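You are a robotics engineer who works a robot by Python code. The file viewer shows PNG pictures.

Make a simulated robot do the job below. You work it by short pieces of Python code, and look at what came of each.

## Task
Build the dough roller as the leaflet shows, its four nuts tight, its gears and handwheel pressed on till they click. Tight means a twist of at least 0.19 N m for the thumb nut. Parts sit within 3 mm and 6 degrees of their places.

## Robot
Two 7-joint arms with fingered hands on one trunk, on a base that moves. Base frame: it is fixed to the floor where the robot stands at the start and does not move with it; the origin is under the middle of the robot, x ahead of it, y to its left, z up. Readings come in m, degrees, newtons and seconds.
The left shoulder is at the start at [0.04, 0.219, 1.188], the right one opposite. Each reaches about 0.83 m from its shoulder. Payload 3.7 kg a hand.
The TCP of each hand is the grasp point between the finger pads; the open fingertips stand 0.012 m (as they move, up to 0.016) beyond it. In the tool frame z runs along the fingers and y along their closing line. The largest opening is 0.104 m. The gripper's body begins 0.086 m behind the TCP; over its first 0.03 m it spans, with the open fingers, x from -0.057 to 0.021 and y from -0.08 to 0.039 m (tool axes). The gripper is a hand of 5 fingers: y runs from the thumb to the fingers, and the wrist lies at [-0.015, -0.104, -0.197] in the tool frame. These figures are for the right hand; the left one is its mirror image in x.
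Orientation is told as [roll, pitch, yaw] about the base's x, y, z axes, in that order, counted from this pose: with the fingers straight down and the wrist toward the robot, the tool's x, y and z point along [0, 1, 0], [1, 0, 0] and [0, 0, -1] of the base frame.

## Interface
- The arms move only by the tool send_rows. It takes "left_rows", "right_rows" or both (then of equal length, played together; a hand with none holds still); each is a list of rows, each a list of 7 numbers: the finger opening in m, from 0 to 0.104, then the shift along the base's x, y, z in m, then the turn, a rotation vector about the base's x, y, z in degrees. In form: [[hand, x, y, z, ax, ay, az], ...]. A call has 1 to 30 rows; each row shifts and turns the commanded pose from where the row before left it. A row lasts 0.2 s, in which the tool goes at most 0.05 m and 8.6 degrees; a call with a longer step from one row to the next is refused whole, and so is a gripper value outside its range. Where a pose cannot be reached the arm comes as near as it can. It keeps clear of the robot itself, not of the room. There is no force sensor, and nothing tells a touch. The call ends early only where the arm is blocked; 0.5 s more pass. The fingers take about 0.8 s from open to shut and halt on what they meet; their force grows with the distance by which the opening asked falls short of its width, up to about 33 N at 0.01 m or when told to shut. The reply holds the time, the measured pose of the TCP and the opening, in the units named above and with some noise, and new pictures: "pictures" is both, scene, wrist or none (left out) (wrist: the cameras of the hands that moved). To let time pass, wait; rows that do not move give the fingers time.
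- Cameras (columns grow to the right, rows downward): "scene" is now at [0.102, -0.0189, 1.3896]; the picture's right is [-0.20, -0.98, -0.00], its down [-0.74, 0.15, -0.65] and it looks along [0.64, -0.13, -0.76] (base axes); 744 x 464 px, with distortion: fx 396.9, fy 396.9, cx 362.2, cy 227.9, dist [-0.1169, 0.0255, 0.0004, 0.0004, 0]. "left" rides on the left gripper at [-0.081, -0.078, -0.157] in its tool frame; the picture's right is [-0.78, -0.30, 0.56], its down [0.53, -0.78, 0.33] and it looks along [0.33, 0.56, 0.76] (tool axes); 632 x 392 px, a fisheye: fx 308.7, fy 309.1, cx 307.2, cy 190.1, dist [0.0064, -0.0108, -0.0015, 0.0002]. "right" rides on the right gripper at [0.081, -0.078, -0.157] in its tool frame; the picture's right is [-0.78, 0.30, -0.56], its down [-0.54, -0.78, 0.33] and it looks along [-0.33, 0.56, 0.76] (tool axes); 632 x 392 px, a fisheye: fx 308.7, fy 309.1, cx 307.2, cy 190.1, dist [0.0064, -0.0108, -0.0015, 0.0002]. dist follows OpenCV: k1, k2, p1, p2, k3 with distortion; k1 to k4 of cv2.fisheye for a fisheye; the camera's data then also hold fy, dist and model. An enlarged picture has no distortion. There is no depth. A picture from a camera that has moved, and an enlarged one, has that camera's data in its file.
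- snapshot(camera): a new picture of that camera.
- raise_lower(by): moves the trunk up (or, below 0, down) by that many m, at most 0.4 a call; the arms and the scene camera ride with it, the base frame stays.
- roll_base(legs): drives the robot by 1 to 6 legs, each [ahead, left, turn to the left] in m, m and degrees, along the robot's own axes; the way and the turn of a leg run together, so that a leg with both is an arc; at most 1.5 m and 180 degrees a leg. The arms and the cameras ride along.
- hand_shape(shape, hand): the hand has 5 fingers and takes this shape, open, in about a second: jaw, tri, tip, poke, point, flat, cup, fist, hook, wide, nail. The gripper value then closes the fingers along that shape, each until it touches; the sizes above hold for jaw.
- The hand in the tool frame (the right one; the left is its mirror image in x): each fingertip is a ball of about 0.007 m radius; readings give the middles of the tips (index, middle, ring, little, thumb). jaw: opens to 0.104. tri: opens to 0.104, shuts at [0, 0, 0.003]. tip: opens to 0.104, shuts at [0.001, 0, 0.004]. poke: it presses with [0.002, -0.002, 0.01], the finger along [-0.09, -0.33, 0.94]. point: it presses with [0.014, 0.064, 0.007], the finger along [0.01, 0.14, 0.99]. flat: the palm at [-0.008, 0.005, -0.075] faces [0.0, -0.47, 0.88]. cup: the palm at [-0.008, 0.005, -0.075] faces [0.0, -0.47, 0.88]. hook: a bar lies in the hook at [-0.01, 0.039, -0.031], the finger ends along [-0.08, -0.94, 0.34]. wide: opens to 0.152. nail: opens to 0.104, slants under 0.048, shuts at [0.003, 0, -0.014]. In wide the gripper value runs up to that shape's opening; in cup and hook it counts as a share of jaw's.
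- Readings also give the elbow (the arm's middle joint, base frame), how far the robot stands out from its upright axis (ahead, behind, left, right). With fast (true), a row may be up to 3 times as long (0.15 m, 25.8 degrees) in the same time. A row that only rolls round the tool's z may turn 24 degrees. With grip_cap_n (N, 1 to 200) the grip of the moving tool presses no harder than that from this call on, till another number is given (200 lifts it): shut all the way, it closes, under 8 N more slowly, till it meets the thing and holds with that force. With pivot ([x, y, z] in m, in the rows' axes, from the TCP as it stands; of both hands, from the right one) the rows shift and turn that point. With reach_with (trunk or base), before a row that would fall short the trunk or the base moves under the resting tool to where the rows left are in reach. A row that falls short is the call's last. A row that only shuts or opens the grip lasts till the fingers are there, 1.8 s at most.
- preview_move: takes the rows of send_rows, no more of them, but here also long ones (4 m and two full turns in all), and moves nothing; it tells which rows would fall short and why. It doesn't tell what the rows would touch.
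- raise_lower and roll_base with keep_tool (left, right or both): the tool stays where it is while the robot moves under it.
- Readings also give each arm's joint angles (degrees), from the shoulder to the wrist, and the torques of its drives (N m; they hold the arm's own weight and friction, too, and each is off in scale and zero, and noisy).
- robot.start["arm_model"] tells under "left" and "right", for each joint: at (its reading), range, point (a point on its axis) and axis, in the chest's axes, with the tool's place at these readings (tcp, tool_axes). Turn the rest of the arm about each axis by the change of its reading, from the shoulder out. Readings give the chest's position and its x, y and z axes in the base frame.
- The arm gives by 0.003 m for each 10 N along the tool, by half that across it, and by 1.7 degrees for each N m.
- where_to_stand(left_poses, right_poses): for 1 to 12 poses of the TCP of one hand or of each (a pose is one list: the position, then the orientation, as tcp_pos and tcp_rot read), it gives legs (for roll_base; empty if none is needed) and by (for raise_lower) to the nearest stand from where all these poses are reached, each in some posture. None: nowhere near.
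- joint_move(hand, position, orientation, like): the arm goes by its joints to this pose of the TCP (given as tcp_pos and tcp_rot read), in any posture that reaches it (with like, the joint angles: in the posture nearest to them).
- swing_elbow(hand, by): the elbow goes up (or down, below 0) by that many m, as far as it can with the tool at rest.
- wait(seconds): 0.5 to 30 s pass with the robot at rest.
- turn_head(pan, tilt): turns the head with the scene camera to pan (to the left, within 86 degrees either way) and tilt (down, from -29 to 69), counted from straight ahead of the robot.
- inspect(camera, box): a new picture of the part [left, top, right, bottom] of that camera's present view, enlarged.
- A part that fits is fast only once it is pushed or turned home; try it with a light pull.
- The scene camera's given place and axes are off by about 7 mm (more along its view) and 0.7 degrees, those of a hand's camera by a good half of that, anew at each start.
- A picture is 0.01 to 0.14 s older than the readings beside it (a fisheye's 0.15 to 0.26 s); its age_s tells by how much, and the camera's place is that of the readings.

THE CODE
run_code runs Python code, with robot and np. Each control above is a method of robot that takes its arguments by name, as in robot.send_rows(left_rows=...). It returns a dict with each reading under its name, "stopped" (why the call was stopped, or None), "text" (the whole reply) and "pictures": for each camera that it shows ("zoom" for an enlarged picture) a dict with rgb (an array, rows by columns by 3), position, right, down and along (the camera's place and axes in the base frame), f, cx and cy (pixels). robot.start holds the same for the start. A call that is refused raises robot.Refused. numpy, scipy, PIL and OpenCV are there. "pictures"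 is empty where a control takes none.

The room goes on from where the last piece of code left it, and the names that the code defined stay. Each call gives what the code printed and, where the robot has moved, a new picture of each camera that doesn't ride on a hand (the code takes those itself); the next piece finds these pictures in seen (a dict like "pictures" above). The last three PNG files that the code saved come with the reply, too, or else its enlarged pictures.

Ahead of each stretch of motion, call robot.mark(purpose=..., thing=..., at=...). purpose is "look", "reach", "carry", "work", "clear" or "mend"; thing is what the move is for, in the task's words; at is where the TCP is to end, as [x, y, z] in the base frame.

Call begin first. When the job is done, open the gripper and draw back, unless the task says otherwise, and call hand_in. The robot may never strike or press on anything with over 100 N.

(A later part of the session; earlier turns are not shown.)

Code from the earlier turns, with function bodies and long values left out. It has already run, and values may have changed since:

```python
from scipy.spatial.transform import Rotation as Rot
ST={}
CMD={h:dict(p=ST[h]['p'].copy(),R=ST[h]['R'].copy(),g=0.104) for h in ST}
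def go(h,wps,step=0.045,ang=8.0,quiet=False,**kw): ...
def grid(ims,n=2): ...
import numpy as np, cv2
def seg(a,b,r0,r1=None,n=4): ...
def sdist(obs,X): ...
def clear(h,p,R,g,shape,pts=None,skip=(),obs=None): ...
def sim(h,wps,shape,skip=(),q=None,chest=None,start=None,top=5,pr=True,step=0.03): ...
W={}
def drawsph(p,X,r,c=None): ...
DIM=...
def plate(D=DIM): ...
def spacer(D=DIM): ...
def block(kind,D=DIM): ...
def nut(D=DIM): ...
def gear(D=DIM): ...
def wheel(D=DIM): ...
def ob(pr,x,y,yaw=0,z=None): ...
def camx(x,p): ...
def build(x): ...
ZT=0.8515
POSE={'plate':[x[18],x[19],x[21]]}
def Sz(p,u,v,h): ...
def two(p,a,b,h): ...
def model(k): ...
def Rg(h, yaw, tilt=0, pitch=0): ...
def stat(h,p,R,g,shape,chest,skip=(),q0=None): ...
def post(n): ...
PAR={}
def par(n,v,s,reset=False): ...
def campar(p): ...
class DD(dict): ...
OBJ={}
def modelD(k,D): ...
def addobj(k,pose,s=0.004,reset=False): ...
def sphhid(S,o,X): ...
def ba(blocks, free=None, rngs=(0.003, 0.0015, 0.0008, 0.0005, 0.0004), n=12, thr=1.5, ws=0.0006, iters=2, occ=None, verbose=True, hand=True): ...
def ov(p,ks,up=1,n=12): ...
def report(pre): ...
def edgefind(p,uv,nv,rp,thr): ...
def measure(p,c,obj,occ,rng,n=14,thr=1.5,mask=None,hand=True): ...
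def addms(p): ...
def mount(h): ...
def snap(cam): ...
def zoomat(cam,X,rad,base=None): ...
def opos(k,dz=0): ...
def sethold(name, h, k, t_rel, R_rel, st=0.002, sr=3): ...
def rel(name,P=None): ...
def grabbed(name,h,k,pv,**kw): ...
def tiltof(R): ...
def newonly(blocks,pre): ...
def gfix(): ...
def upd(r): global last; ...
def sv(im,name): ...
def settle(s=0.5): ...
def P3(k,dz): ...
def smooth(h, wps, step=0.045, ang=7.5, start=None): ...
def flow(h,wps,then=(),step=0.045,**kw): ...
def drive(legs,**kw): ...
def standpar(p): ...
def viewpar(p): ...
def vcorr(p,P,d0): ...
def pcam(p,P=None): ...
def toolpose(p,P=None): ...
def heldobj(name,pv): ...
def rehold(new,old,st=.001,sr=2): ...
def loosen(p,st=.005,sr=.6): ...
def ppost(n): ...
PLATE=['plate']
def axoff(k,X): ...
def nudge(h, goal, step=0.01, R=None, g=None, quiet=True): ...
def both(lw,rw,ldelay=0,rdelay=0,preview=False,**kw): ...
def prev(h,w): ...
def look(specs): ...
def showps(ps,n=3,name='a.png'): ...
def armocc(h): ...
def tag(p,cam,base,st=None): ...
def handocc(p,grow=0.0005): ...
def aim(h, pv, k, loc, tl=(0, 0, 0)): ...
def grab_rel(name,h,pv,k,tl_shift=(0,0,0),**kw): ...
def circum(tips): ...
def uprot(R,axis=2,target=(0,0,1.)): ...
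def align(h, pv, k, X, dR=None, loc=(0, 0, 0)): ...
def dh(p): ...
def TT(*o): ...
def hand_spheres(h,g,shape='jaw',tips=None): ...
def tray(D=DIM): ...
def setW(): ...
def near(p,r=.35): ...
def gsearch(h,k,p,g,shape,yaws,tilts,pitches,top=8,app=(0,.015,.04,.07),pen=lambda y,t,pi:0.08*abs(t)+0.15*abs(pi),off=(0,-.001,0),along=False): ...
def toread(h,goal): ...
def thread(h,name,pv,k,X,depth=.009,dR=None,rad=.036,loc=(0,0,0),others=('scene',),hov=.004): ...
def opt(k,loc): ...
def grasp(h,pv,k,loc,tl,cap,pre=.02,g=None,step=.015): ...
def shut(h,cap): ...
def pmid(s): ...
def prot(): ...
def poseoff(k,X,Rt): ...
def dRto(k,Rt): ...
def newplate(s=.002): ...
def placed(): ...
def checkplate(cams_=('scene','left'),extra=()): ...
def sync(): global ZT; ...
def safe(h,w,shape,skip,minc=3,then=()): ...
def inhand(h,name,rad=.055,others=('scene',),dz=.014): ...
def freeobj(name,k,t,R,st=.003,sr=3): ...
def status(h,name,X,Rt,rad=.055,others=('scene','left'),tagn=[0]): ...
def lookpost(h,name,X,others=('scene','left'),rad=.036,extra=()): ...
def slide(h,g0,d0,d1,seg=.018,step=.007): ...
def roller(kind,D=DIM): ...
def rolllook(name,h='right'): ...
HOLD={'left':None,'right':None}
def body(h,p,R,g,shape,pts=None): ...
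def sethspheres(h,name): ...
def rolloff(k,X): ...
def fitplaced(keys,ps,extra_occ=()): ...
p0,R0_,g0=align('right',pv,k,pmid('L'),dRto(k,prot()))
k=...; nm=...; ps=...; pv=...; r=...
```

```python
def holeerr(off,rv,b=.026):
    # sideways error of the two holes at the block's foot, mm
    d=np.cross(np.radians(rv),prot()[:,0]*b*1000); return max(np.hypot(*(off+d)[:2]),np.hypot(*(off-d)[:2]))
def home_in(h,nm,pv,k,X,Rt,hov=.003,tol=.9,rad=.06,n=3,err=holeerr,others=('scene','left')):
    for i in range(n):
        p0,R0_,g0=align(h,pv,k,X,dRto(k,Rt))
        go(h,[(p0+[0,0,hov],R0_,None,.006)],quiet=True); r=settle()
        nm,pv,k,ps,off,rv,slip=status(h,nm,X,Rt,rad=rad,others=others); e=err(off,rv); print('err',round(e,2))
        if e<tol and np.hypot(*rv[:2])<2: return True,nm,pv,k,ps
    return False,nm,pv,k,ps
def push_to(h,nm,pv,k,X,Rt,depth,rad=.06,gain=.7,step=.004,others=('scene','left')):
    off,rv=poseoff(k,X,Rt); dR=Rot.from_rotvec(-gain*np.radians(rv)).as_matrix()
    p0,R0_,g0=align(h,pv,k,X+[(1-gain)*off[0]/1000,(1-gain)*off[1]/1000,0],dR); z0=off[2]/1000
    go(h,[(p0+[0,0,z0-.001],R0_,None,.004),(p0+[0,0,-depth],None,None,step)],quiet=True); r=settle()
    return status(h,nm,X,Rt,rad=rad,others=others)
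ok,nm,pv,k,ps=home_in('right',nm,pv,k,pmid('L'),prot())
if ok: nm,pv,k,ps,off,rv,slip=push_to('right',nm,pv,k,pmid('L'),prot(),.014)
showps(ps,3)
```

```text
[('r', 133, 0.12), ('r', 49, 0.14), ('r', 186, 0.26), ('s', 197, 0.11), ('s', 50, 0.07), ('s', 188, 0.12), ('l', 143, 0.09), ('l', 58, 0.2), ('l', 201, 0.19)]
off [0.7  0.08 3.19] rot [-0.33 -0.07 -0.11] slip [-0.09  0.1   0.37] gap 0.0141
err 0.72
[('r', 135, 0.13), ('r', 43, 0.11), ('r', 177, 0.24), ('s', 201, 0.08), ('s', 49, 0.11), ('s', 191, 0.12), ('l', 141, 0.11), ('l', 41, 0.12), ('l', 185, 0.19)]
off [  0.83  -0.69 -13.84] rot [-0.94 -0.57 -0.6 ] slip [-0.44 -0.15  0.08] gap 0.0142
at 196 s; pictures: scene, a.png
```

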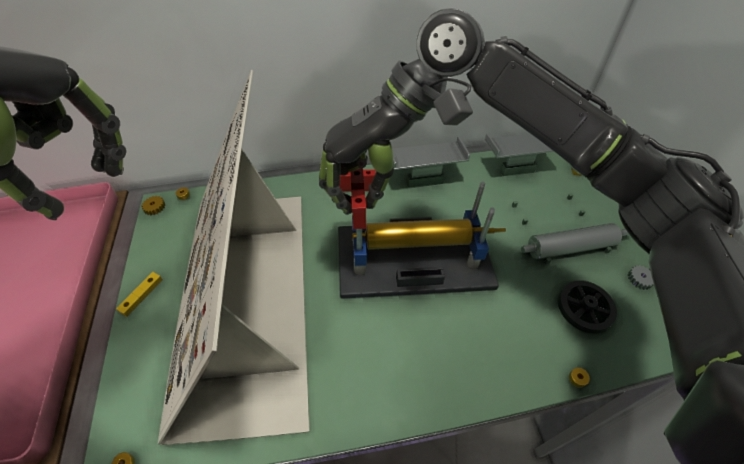

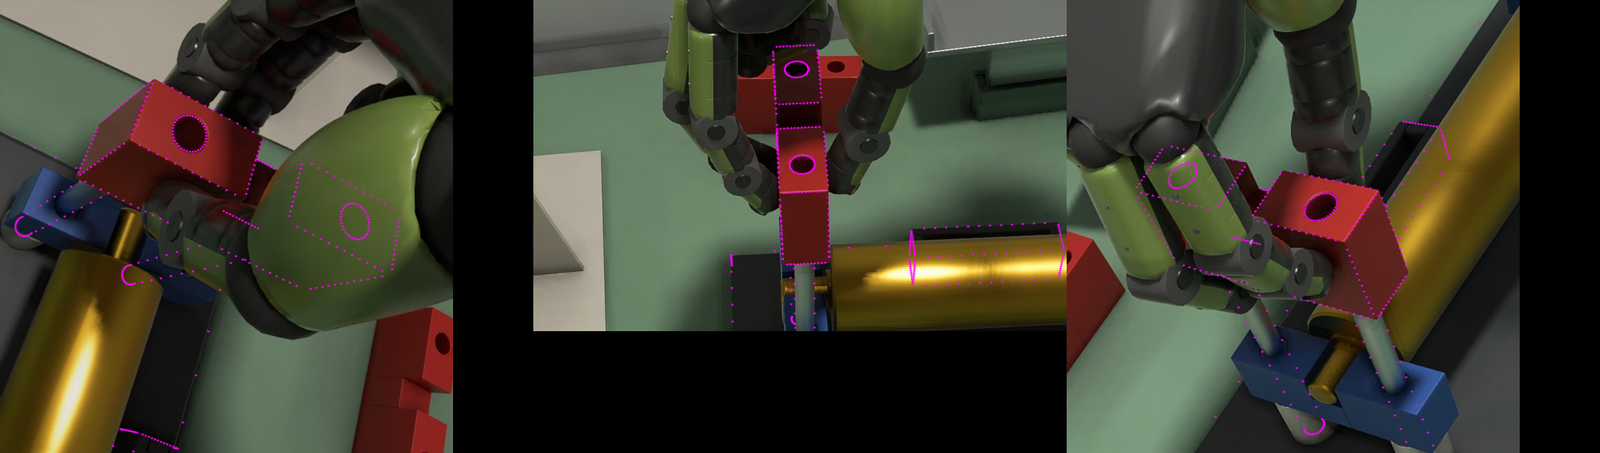

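```python
nm,pv,k,ps,off,rv,slip=push_to('right',nm,pv,k,pmid('L'),prot(),.0245,gain=1,step=.003)
g0=ST['right']['p']-off/1000; HOLD['right']=None
print([clear('right',g0+[0,0,-d],CMD['right']['R'],.028,'tri',obs={'p':W['plate'],'r':W['rollG']})[0] for d in(.045,.05,.055,.06,.065)])
showps(ps,3)
```

```text
[('r', 133, 0.1), ('r', 25, 0.15), ('r', 171, 0.27), ('s', 201, 0.08), ('s', 44, 0.14), ('s', 192, 0.12), ('l', 141, 0.12), ('l', 45, 0.24), ('l', 179, 0.2)]
off [  0.65   0.2  -24.29] rot [-0.49 -0.41 -0.44] slip [ 0.02 -0.61 -0.94] gap 0.0142
[(9, 'p', 'thumbtip'), (9, 'p', 'thumbtip'), (8, 'p', 'ring'), (4, 'p', 'little'), (-1, 'p', 'little')]
at 198 s; pictures: scene, a.png
```

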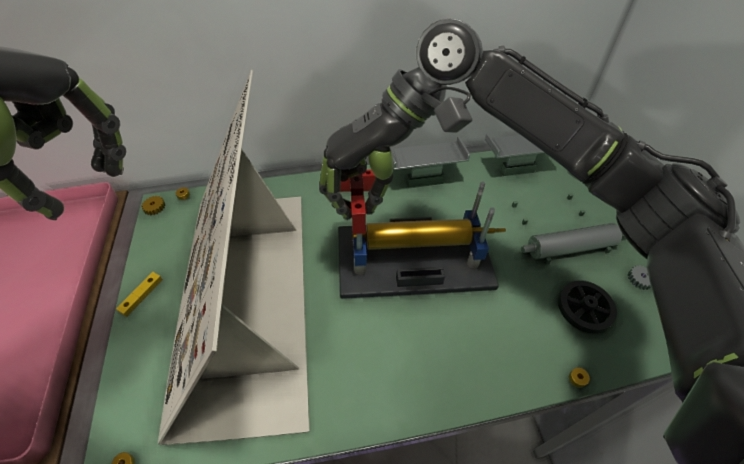

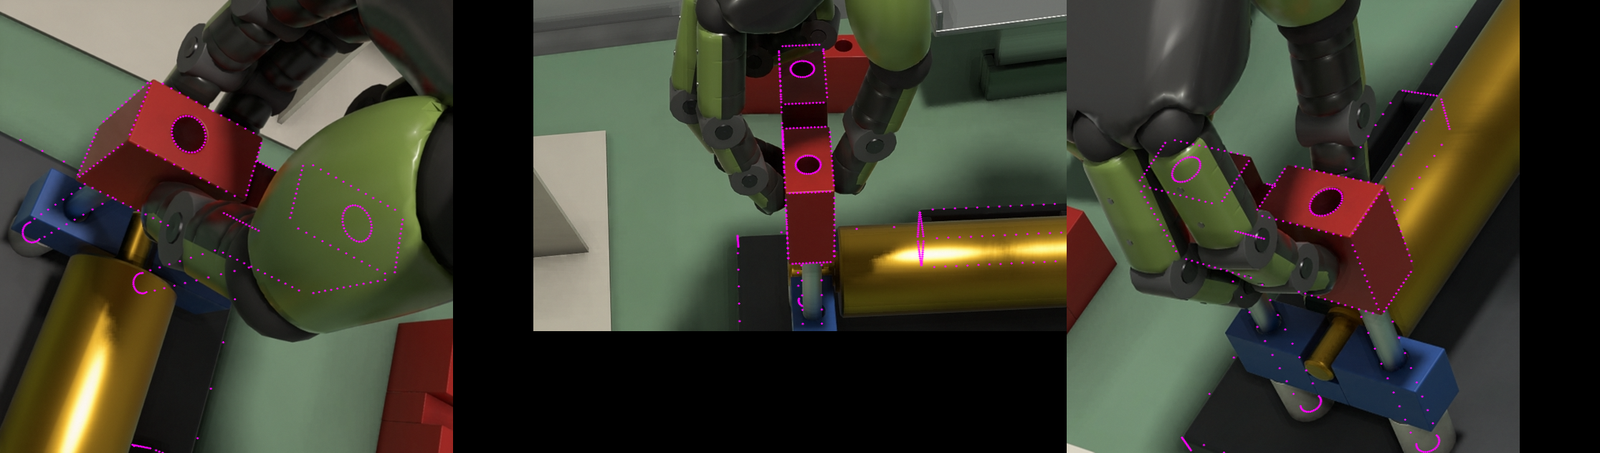

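```python
ok=slide('right',g0,.024,.055,seg=.016)
robot.mark(purpose='clear',thing='red block',at=list(map(float,g0+[0,0,.03])))
r=go('right',[(None,None,.028)],quiet=True); r=settle()
POSE['red1']=list(pmid('L')[:2])+[POSE['plate'][2],ZT+DIM['T']+.058]; setW()
B,ps,nb=look([(c,pmid('L')+[0,0,-.06],.065,[PLATE[0]]) for c in('scene','left','right')]+[(c,opos(PLATE[0],.04),.11,[PLATE[0]]) for c in('scene','left')]+[('scene',pmid('R')+[0,0,-.07],.055,[PLATE[0]])])
for p in ps: p['occ']=placed()+[W['board']]
ba(nb,free=newonly(nb,[]),rngs=(.004,.002,.0008),verbose=False); fitplaced(['red1','blue1','rollG'],ps)
sv(grid([ov(p,['p_red1','p_blue1','p_rollG']) for p in ps[:3]],3),'a.png')
```

```text
[-0.4  1.3 39.1] 0.0142; [ 0.7  0.7 55.5] 0.0142; 
[('p_red1', 's', 216, 0.13), ('p_blue1', 's', 90, 0.25), ('p_rollG', 's', 106, 0.16), ('p_red1', 'l', 130, 0.16), ('p_blue1', 'l', 82, 0.09), ('p_rollG', 'l', 26, 0.17), ('p_red1', 'r', 125, 0.17), ('p_blue1', 'r', 67, 0.19), ('p_rollG', 'r', 11, 0.32), ('p_red1', 's', 219, 0.19), ('p_blue1', 's', 90, 0.34), ('p_rollG', 's', 234, 0.18), ('p_red1', 'l', 129, 0.19), ('p_blue1', 'l', 83, 0.11), ('p_rollG', 'l', 126, 0.19), ('p_rollG', 's', 122, 0.1)]
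red1 [ 0.71 92.41 71.94] [ 0.05 -0.01 -0.53] sd [np.float64(0.1), np.float64(0.09), np.float64(0.13)]
blue1 [ 0.71 91.97 43.66] [ 0.12  0.24 -0.11] sd [np.float64(0.11), np.float64(0.1), np.float64(0.21)]
rollG [ 0.82 -0.36 65.23] [-0.07  0.01 -0.1 ] sd [np.float64(0.17), np.float64(0.09), np.float64(0.25)]
at 202 s; pictures: scene, a.png
```

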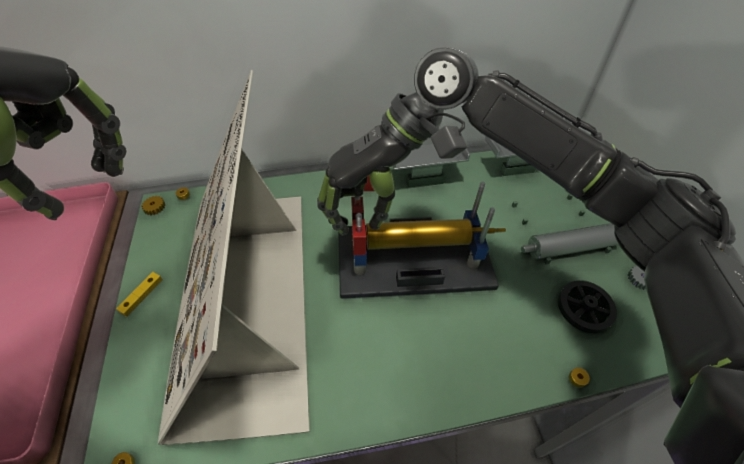

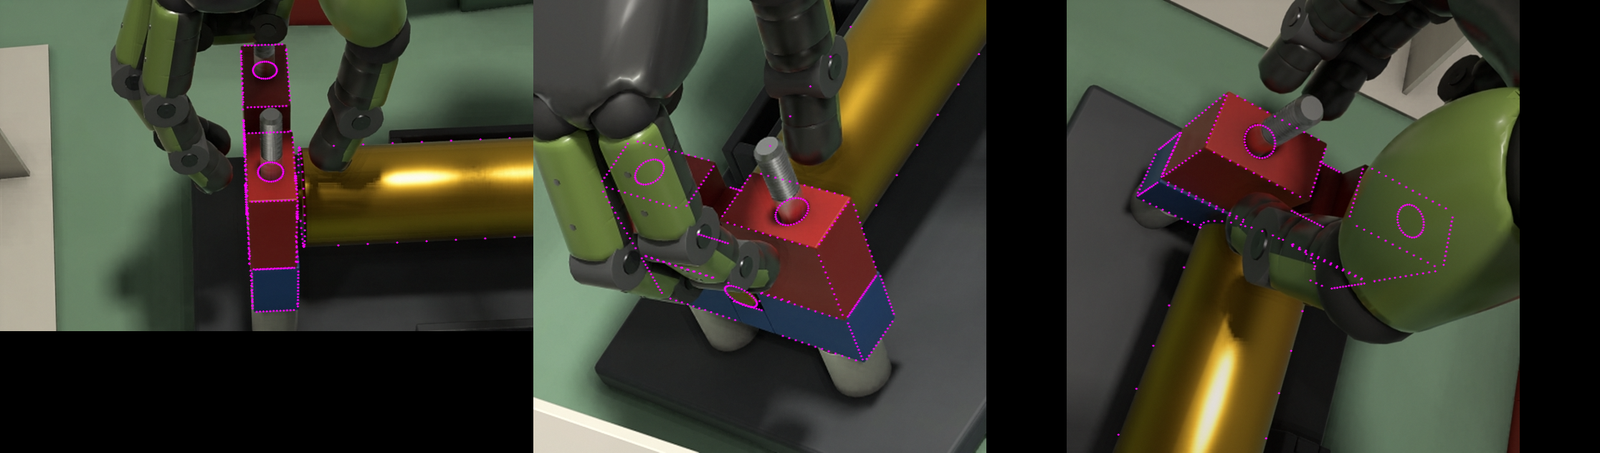

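```python
k_='red2'; R_=Rg('right',POSE[k_][2]+90); p_=opt(k_,[0,0,.020])-R_@[0,0,.0045]
w=[(CMD['right']['p']+[0,0,.065],None,None),((0.70,-0.095,1.05),Rg('right',45,-5),.03),((0.785,-0.10,1.0),R_,.03),(p_+[0,0,.05],None,.028)]
safe('right',w,'tri',['red1',k_,'table'],minc=2,then=[(p_,None,None)])
robot.mark(purpose='reach',thing='red block',at=list(map(float,p_)))
flow('right',w,quiet=True); r=settle()
B,ps,nb=look([('right',opos('red2',.02),.06,['red2']),('scene',opos('red2',.03),.06,['red2']),('left',opos('red2',.03),.06,['red2']),('scene',opos('tray2'),.07,['tray2'])])
for p in ps: p['occ']=placed()+[W['board'],W['plate']]
ba(nb,free=newonly(nb,[]),rngs=(.005,.004,.002,.0008)); assert ba.stats[0][3]<.2
t_,R_=grasp('right',B['right'],k_,[0,0,.0195],[0,-.0005,.0045],16,pre=.024)
robot.mark(purpose='carry',thing='red block',at=list(map(float,pmid('R')+[0,0,-.02])))
r=shut('right',16); sethold('r2','right',k_,t_,R_,.002,3)
go('right',[(CMD['right']['p']+[0,0,.006],None,None,.006),(CMD['right']['p']+[0,0,.026],None,None,.01)],quiet=True); r=settle(); print(r['right_fingertips'])
pv,k,ps=inhand('right','r2',dz=.02,others=('scene','left')); showps(ps,3)
```

```text
right n 33 ikerr 0.000 q [ 71.  19. -76.  65.  39. -68.  61.] elbow [ 0.48 -0.28  1.09] [(10, 'plate', 'thumbtip', 0), (10, 'tray1', 'little', 32), (25, 'board', 'camera', 29), (40, 'gusset', 'camera', 32), (44, 'backwall', 'middle', 30)]
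[('red2', 'right', 223, 0.15), ('red2', 'scene', 239, 0.08), ('red2', 'left', 232, 0.08), ('tray2', 'scene', 0, 0)]
grasp err [-0.8543 -0.0635 -0.1449]
tips [[0.0091, 0.0127, 0.0042], [-0.0087, 0.0129, 0.004], [-0.0249, -0.0071, -0.0566], [-0.0368, -0.0079, -0.0627], [-0.0005, -0.016, 0.0029]] 0.0146
[[0.0084, 0.0128, 0.0038], [-0.0087, 0.0129, 0.004], [-0.0256, -0.005, -0.0651], [-0.037, -0.005, -0.0698], [0.0002, -0.0135, 0.003]]
[('r2@210.4', 'right', 165, 0.1), ('r2@210.4', 'scene', 188, 0.05), ('r2@210.4', 'left', 176, 0.05)]
in hand [-0.4104 -1.4174 22.5898] [-0.9229 -0.2021 -1.1483] gap 0.0134
at 210 s; pictures: scene, a.png
```

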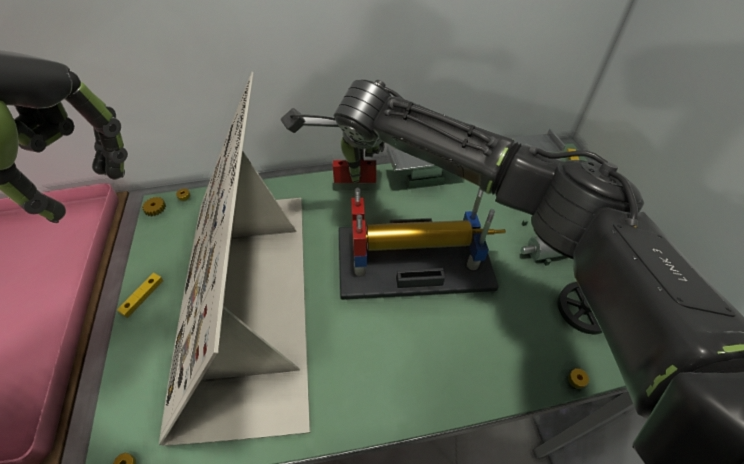

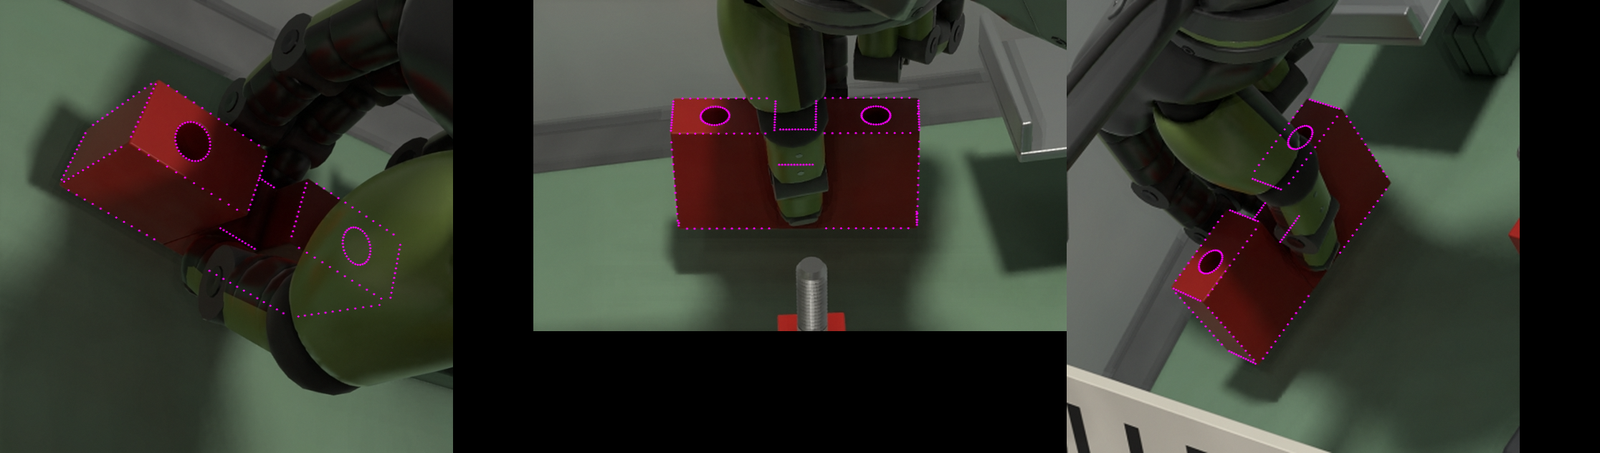

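```python
sethspheres('right','r2'); t_,R_=rel('r2'); R2=prot()@R_.T; tgt=pmid('R')+[0,0,.008]-R2@t_; c=CMD['right']['p']
w=[(c+[-.008,-.003,.07],Rg('right',-3),None),((0.74,-0.16,1.04),Rg('right',30),None),((0.66,-0.23,1.06),Rg('right',68),None),(tgt+[.004,.002,.018],R2,None),(tgt,None,None)]
safe('right',w,'tri',['red2','table'],minc=2); flow('right',w,step=.04,quiet=True); r=settle()
rehold('r2b','r2',.002,3); nm,pv,k,ps,off,rv,slip=status('right','r2b',pmid('R'),prot(),rad=.06)
ok,nm,pv,k,ps=home_in('right',nm,pv,k,pmid('R'),prot())
if ok:
    nm,pv,k,ps,off,rv,slip=push_to('right',nm,pv,k,pmid('R'),prot(),.014)
    if off[2]<-11: nm,pv,k,ps,off,rv,slip=push_to('right',nm,pv,k,pmid('R'),prot(),.0245,gain=1,step=.003)
showps(ps,3)
```

```text
right n 27 ikerr 0.000 q [ 69.  60. -54.  91. 111. -86. -54.] elbow [ 0.36 -0.46  1.14] [(6, 'plate', 'held', 26), (23, 'tray1', 'held', 1), (30, 'board', 'camera', 1), (52, 'backwall', 'middle', 0), (54, 'gusset', 'camera', 0)]
[('r', 166, 0.09), ('r', 143, 0.2), ('r', 178, 0.23), ('s', 185, 0.09), ('s', 41, 0.12), ('s', 232, 0.17)]
off [-0.81  0.31  9.52] rot [-0.79  1.48  3.26] slip [-0.3  -0.44 -0.08] gap 0.0131
[('r', 165, 0.08), ('r', 119, 0.24), ('r', 203, 0.23), ('s', 191, 0.09), ('s', 30, 0.12), ('s', 232, 0.16)]
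off [-0.8   0.54  3.26] rot [-0.09  0.18 -0.13] slip [0.51 0.04 0.2 ] gap 0.013
err 0.99
[('r', 165, 0.21), ('r', 115, 0.24), ('r', 191, 0.23), ('s', 200, 0.08), ('s', 31, 0.13), ('s', 218, 0.14)]
off [-0.22 -1.01  2.38] rot [ 0.75 -0.61 -2.37] slip [-0.76  0.18  0.52] gap 0.0122
err 2.1
[('r', 166, 0.1), ('r', 130, 0.23), ('r', 186, 0.21), ('s', 197, 0.09), ('s', 29, 0.09), ('s', 244, 0.16)]
off [0.1  0.31 3.77] rot [ 0.13 -0.08 -0.67] slip [ 0.58  0.08 -0.  ] gap 0.0122
err 0.63
[('r', 165, 0.12), ('r', 119, 0.2), ('r', 168, 0.21), ('s', 191, 0.09), ('s', 26, 0.12), ('s', 245, 0.18), ('l', 154, 0.14), ('l', 24, 0.17), ('l', 215, 0.22)]
off [  0.32   0.25 -15.07] rot [ 0.18 -0.01 -0.26] slip [ 0.08 -0.16 -0.23] gap 0.0122
[('r', 165, 0.12), ('r', 112, 0.18), ('r', 161, 0.2), ('s', 193, 0.09), ('s', 24, 0.1), ('s', 242, 0.17), ('l', 149, 0.14), ('l', 25, 0.32), ('l', 226, 0.23)]
off [  0.12   0.05 -24.44] rot [0.29 0.11 0.7 ] slip [-0.2   0.   -0.46] gap 0.0135
at 222 s; pictures: scene, a.png
```

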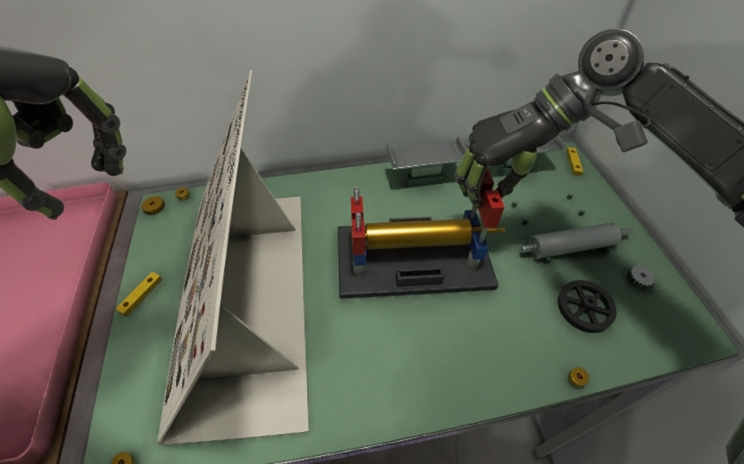

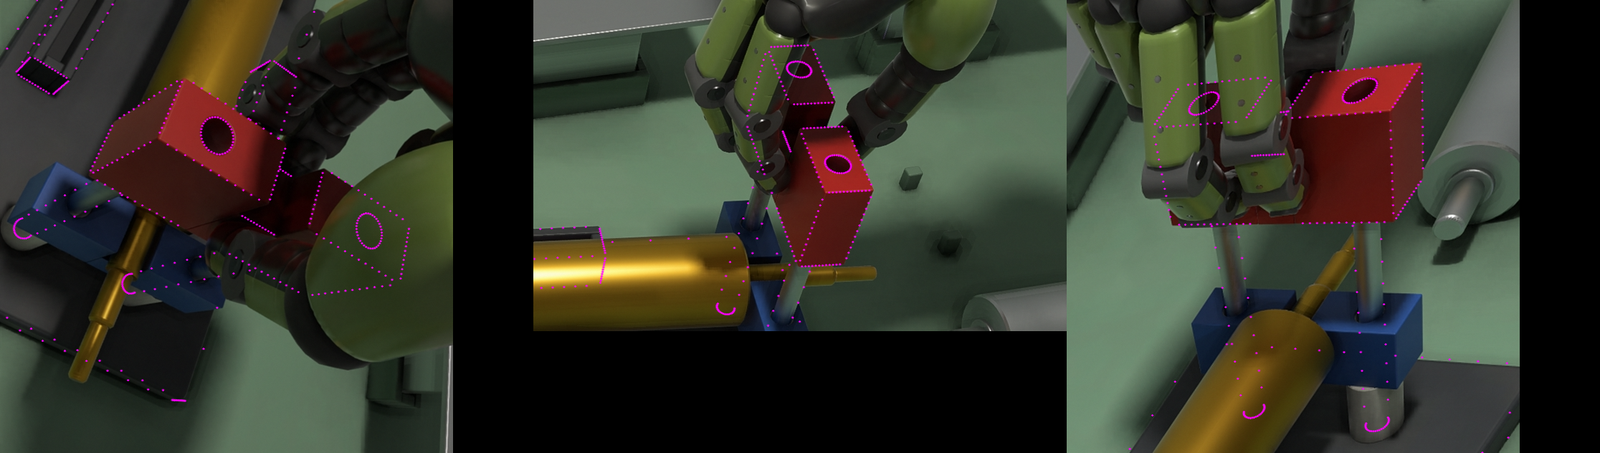

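```python
g0=ST['right']['p']-off/1000; HOLD['right']=None
ok=slide('right',g0,.024,.043,seg=.02)
robot.mark(purpose='clear',thing='red block',at=list(map(float,g0+[0,0,.03])))
r=go('right',[(None,None,.028)],quiet=True); r=settle()
POSE['red2']=list(pmid('R')[:2])+[POSE['plate'][2],ZT+DIM['T']+.058]; setW()
def seatcheck(keys,specs):
    B,ps,nb=look([(c,X,rad,[PLATE[0]]) for c,X,rad in specs]+[(c,opos(PLATE[0],.04),.11,[PLATE[0]]) for c in('scene','left')])
    for p in ps: p['occ']=placed()+[W['board']]
    ba(nb,free=newonly(nb,[]),rngs=(.004,.002,.0008),verbose=False); fitplaced(keys,ps)
    sv(grid([ov(p,['p_'+q for q in keys]) for p in ps[:len(specs)]],3),'a.png'); return ps
ps=seatcheck(['red1','red2','blue2','rollG'],[(c,pmid('R')+[0,0,-.06],.065) for c in('scene','left','right')])
z2_=(opos('p_red2')-opos(PLATE[0]))[2]; assert abs(z2_-.072)<.001
p_=opt('rollS',[0,-.001,-.003]); R_=Rg('right',POSE['rollS'][2])
w=[(CMD['right']['p']+[0,0,.06],None,None),((0.61,-0.33,1.05),Rg('right',50),.04),(p_+[0,.01,.11],R_,.054),(p_+[0,0,.06],None,.054)]
safe('right',w,'tri',['red2','rollS','table'],then=[(p_,None,.054)])
robot.mark(purpose='reach',thing='silver roller',at=list(map(float,p_)))
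flow('right',w,quiet=True); r=settle()
B,ps,nb=look([('right',opos('rollS')+[0,.07,0],.045,['rollS']),('scene',opos('rollS')+[0,.06,0],.05,['rollS']),('scene',opos('rollS')+[0,-.09,0],.05,['rollS']),('scene',opos(PLATE[0],.04),.1,[PLATE[0]]),('right',opos(PLATE[0],.04)+[0,-.07,0],.08,[PLATE[0]])])
for p in ps: p['occ']=placed()
ba(nb,free=newonly(nb,[]),rngs=(.005,.003,.002,.0008)); showps(ps[:3],3,'b.png')
```

```text
[-1.1 -0.5 42.9] 0.0135; 
[('p_red2', 's', 188, 0.12), ('p_blue2', 's', 80, 0.13), ('p_rollG', 's', 85, 0.15), ('p_red2', 'l', 141, 0.19), ('p_blue2', 'l', 88, 0.15), ('p_rollG', 'l', 29, 0.12), ('p_red2', 'r', 172, 0.17), ('p_blue2', 'r', 88, 0.17), ('p_rollG', 'r', 132, 0.2), ('p_red1', 's', 221, 0.18), ('p_red2', 's', 189, 0.15), ('p_blue2', 's', 81, 0.16), ('p_rollG', 's', 158, 0.18), ('p_red1', 'l', 224, 0.1), ('p_red2', 'l', 145, 0.16), ('p_blue2', 'l', 88, 0.1), ('p_rollG', 'l', 76, 0.19)]
red1 [ 0.55 92.52 72.22] [ 0.07 -0.07 -0.42] sd [np.float64(0.2), np.float64(0.14), np.float64(0.24)]
red2 [  0.51 -92.53  72.22] [-0.07 -0.02 -0.14] sd [np.float64(0.08), np.float64(0.09), np.float64(0.08)]
blue2 [  0.6  -92.67  44.09] [ 0.1  -0.01  0.11] sd [np.float64(0.09), np.float64(0.1), np.float64(0.14)]
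rollG [ 1.09 -0.83 64.78] [-0.08  0.01 -0.01] sd [np.float64(0.15), np.float64(0.09), np.float64(0.22)]
right n 29 ikerr 0.000 q [ 50.  88. -71. 103.  66. -35.  28.] elbow [ 0.22 -0.51  1.17] [(17, 'plate', 'middletip', 0), (35, 'wheel', 'thumb', 28), (50, 'rollG', 'indextip', 0), (54, 'rightwall', 'upper', 19), (63, 'blue2', 'thumbtip', 0)]
[('rollS', 'right', 104, 0.17), ('rollS', 'scene', 120, 0.12), ('rollS', 'scene', 90, 0.09), ('plate3', 'scene', 365, 0.18), ('plate3', 'right', 211, 0.88)]
at 229 s; pictures: scene, a.png, b.png
```

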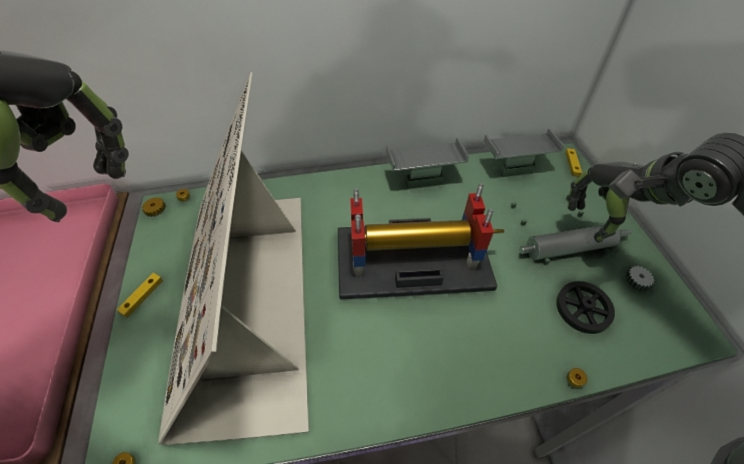

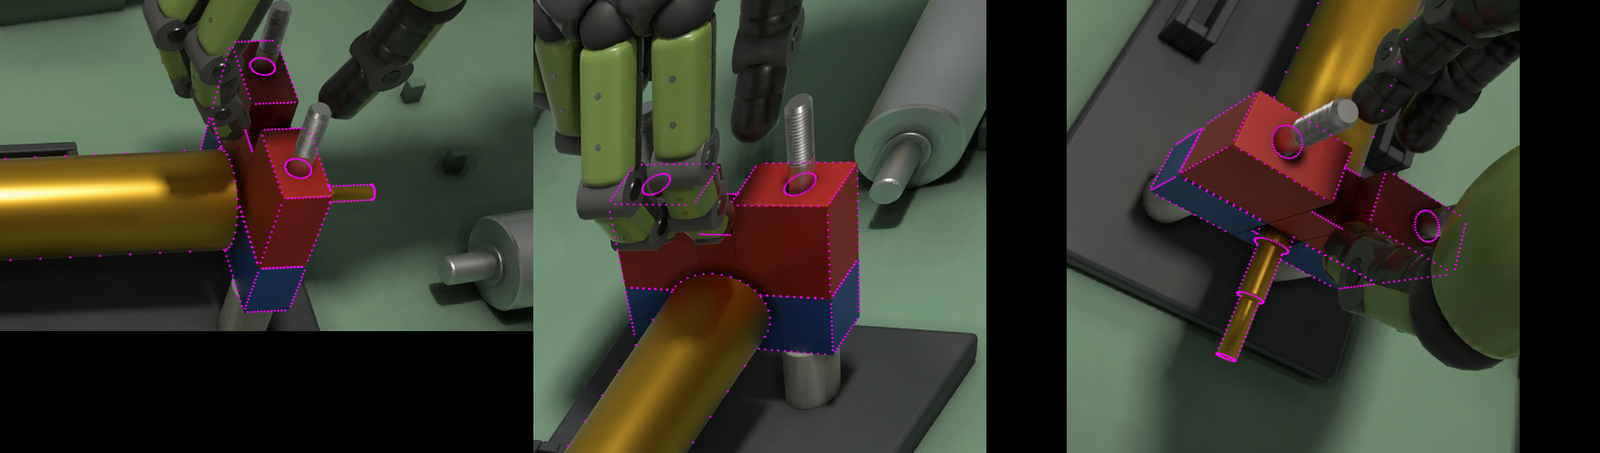

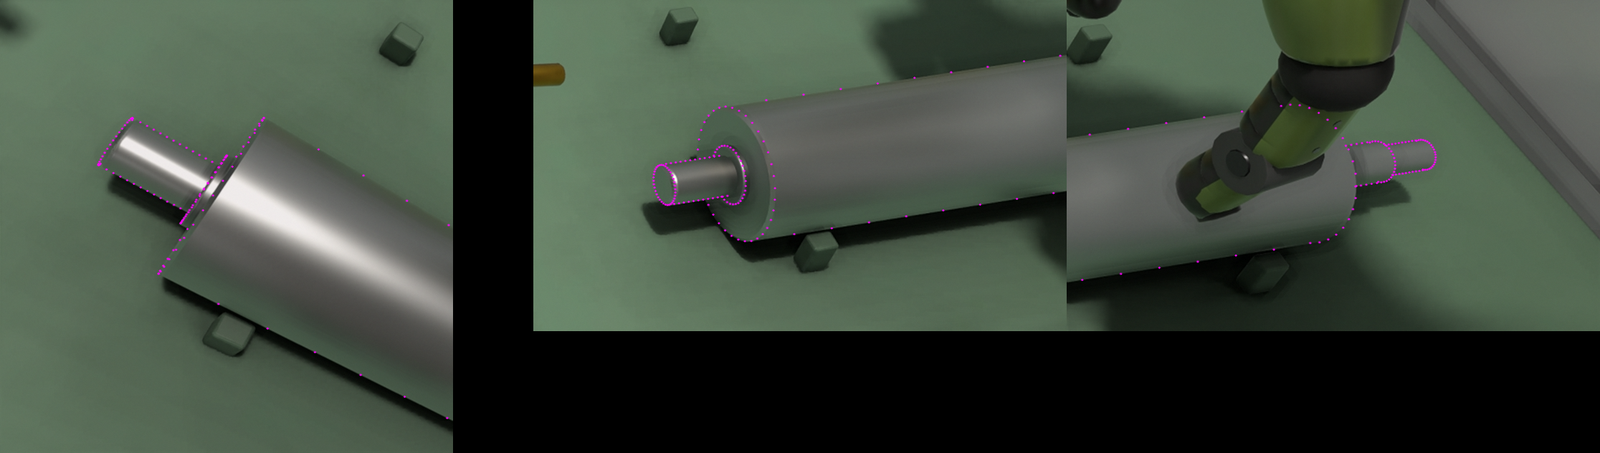

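```python
t_,R_=grasp('right',B['right'],'rollS',[0,-.001,-.007],[0,-.001,.0045],22,pre=.025,g=.052)
tL,tR_=opos('p_red1'),opos('p_red2'); seatS=(tL+tR_)/2+[0,0,DIM['red']-DIM['nd']+.006]; ax=(tL-tR_)/np.linalg.norm(tL-tR_); ax[2]=0
robot.mark(purpose='carry',thing='silver roller',at=list(map(float,seatS)))
r=shut('right',22); sethold('rs','right','rollS',t_,R_,.002,3)
go('right',[(CMD['right']['p']+[0,0,.006],None,None,.006),(CMD['right']['p']+[0,0,.026],None,None,.01)],quiet=True); r=settle(); print(r['right_fingertips'])
pv,k,ps=rolllook('rs'); t_,R_=rel('rs'); assert t_[2]<.001 and ST['right']['g']>.015
sethspheres('right','rs')
R2=Rg('right',POSE['plate'][2]); R2=uprot(R2@R_,1,ax)@R2; tgt=seatS+[0,0,.033]-R2@t_; c=CMD['right']['p']
w=[(np.array([c[0]+.003,c[1]+.008,1.02]),None,None),((0.61,-0.37,1.05),None,None),(np.array([tgt[0],tgt[1]-.03,1.05]),R2,None),(np.array([tgt[0],tgt[1],1.025]),None,None)]
safe('right',w,'tri',['rollS','table'],minc=2,then=[(tgt,None,None,.02)])
flow('right',w,then=[(tgt,None,None,.02)],step=.04,quiet=True); r=settle()
rehold('rs2','rs',.002,2); pv,k,ps=rolllook('rs2'); print('offset in plate axes, yaw/tilt',rolloff(k,seatS)); showps(ps[:4],2)
```

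```text
grasp err [-0.5805  1.6553 -0.0661]
tips [[0.0074, 0.021, 0.0046], [-0.0079, 0.0215, 0.004], [-0.0245, -0.0067, -0.0627], [-0.0345, -0.008, -0.0669], [0.001, -0.0232, 0.0013]] 0.0289
[[0.0074, 0.021, 0.0046], [-0.0079, 0.0215, 0.004], [-0.0259, -0.0048, -0.0653], [-0.037, -0.0055, -0.0701], [-0.0002, -0.0229, 0.0023]]
[('rs', 'r', 114, 0.16), ('pl', 'r', 6, 0.89), ('rs', 's', 117, 0.12), ('pl', 's', 0, 0), ('rs', 's', 30, 0.04), ('pl', 's', 0, 0), ('rs', 'l', 130, 0.13), ('pl', 'l', 41, 0.24), ('pl', 's', 381, 0.17), ('pl', 'l', 320, 0.22)]
in hand [-0.1416 -0.293  -4.083 ] [-0.9331  0.     -0.1262] gap 0.0285
right n 22 ikerr 0.000 q [ 66.  48. -62. 122.  45. -95.  70.] elbow [ 0.4  -0.42  1.11] [(14, 'red1', 'held', 21), (14, 'red2', 'held', 21), (15, 'plate', 'held', 21), (33, 'rollG', 'held', 21), (50, 'blue1', 'held', 21)]
[('rs', 'r', 108, 0.13), ('pl', 'r', 90, 0.36), ('rs', 's', 119, 0.15), ('pl', 's', 110, 0.24), ('rs', 's', 105, 0.12), ('pl', 's', 51, 0.19), ('rs', 'l', 122, 0.2), ('pl', 'l', 119, 0.26), ('rs', 'l', 71, 0.09), ('pl', 'l', 41, 0.25), ('pl', 'r', 250, 0.36), ('pl', 's', 323, 0.22), ('pl', 'l', 277, 0.24)]
in hand [-0.069  -1.234  -6.3175] [-0.3352  0.      0.0081] gap 0.028
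offset in plate axes, yaw/tilt (array([-0.7275,  2.4025, 36.6826]), array([-0.13 , -0.383]))
at 239 s; pictures: scene, a.png
```

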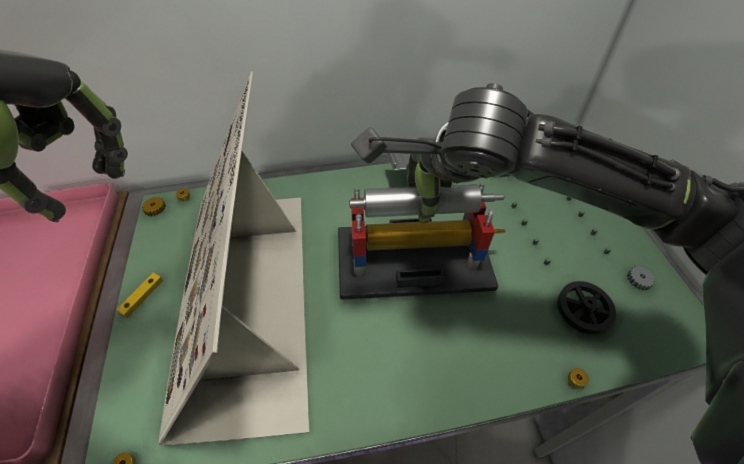

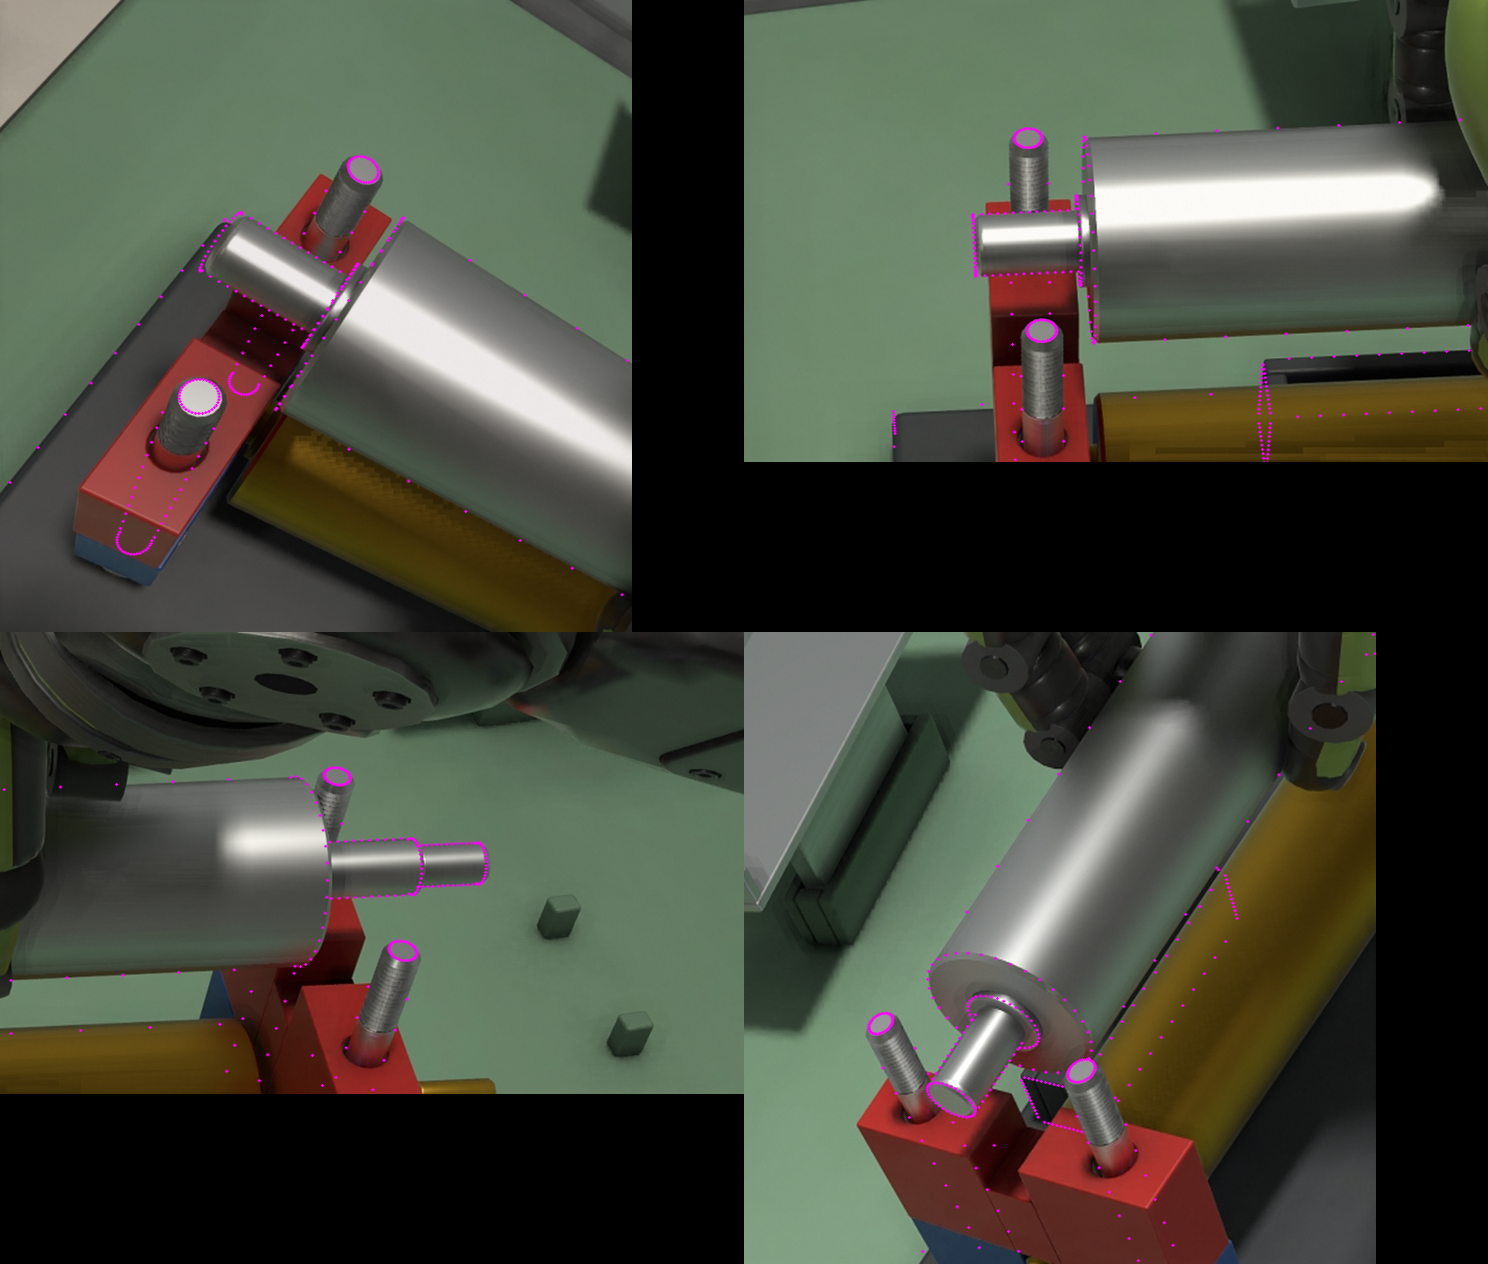

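```python
p0,R0_,g0=align('right',pv,k,seatS,dR=uprot(OBJ[k][0](PAR)[2],1,ax))
go('right',[(p0+[0,0,.030],R0_,None,.006),(p0+[0,0,.018],None,None,.007)],quiet=True); r=settle()
rehold('rs3','rs2',.001,1.5); pv,k,ps=rolllook('rs3'); o_=rolloff(k,seatS); print(o_)
assert abs(o_[0][1])<2.5 and abs(o_[1][0])<2
Rh=OBJ[k][0](PAR)[2]; dR=Rot.from_rotvec(.7*Rot.from_matrix(uprot(Rh,1,ax)).as_rotvec()).as_matrix()
p0,R0_,g0=align('right',pv,k,seatS,dR=dR)
go('right',[(p0+[0,0,.016],R0_,None,.004),(p0+[0,0,.0005],None,None,.004)],quiet=True); r=settle()
rehold('rs4','rs3',.001,1.5); pv,k,ps=rolllook('rs4'); o_=rolloff(k,seatS); print(o_)
if o_[0][2]<2.5 and abs(o_[1][1])<1:
    robot.mark(purpose='clear',thing='silver roller',at=list(map(float,seatS+[0,0,.08])))
    go('right',[(None,None,.056)],quiet=True); HOLD['right']=None; r=settle()
    POSE['rollS']=[seatS[0],seatS[1],POSE['plate'][2],seatS[2]]; setW()
    ps=seatcheck(['red1','red2','rollS'],[('scene',pmid('L')+[0,-.01,-.04],.05),('right',pmid('L')+[0,-.01,-.04],.05),('left',pmid('L')+[0,-.01,-.04],.05)])
else: showps(ps[:4],2)
```

```text
[('rs', 'r', 112, 0.17), ('pl', 'r', 93, 0.37), ('rs', 's', 123, 0.15), ('pl', 's', 95, 0.23), ('rs', 's', 93, 0.14), ('pl', 's', 43, 0.22), ('rs', 'l', 121, 0.14), ('pl', 'l', 94, 0.25), ('rs', 'l', 53, 0.1), ('pl', 'l', 42, 0.25), ('pl', 'r', 251, 0.39), ('pl', 's', 298, 0.25), ('pl', 'l', 246, 0.25)]
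in hand [-0.1143 -1.3731 -6.5507] [ 0.0153 -0.     -0.0206] gap 0.028
(array([ 0.1801, -0.1448, 18.2192]), array([-0.1497,  0.0814]))
[('rs', 'r', 101, 0.27), ('pl', 'r', 79, 0.27), ('rs', 's', 112, 0.31), ('pl', 's', 77, 0.22), ('rs', 's', 65, 0.08), ('pl', 's', 34, 0.18), ('rs', 'l', 94, 0.15), ('pl', 'l', 103, 0.26), ('rs', 'l', 14, 0.08), ('pl', 'l', 9, 0.86), ('pl', 'r', 252, 0.35), ('pl', 's', 274, 0.21), ('pl', 'l', 236, 0.23)]
in hand [-0.0567 -1.5337 -6.3969] [-0.0354  0.      0.3645] gap 0.0279
(array([-0.074 ,  0.0171,  1.0677]), array([ 0.1386, -0.0139]))
[('p_red1', 's', 193, 0.1), ('p_rollS', 's', 104, 0.21), ('p_red1', 'r', 189, 0.16), ('p_rollS', 'r', 94, 0.27), ('p_red1', 'l', 219, 0.09), ('p_rollS', 'l', 89, 0.16), ('p_red1', 's', 213, 0.19), ('p_red2', 's', 104, 0.18), ('p_rollS', 's', 173, 0.23), ('p_red1', 'l', 221, 0.12), ('p_red2', 'l', 107, 0.14), ('p_rollS', 'l', 108, 0.19)]
red1 [ 0.22 92.45 72.08] [ 0.06 -0.03 -0.25] sd [np.float64(0.1), np.float64(0.07), np.float64(0.1)]
red2 [  0.4  -92.61  72.13] [-0.06 -0.02 -0.22] sd [np.float64(0.19), np.float64(0.36), np.float64(0.32)]
rollS [  0.4    0.06 106.85] [ 0.06 -0.01  0.2 ] sd [np.float64(0.14), np.float64(0.07), np.float64(0.19)]
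at 245 s; pictures: scene, a.png
```

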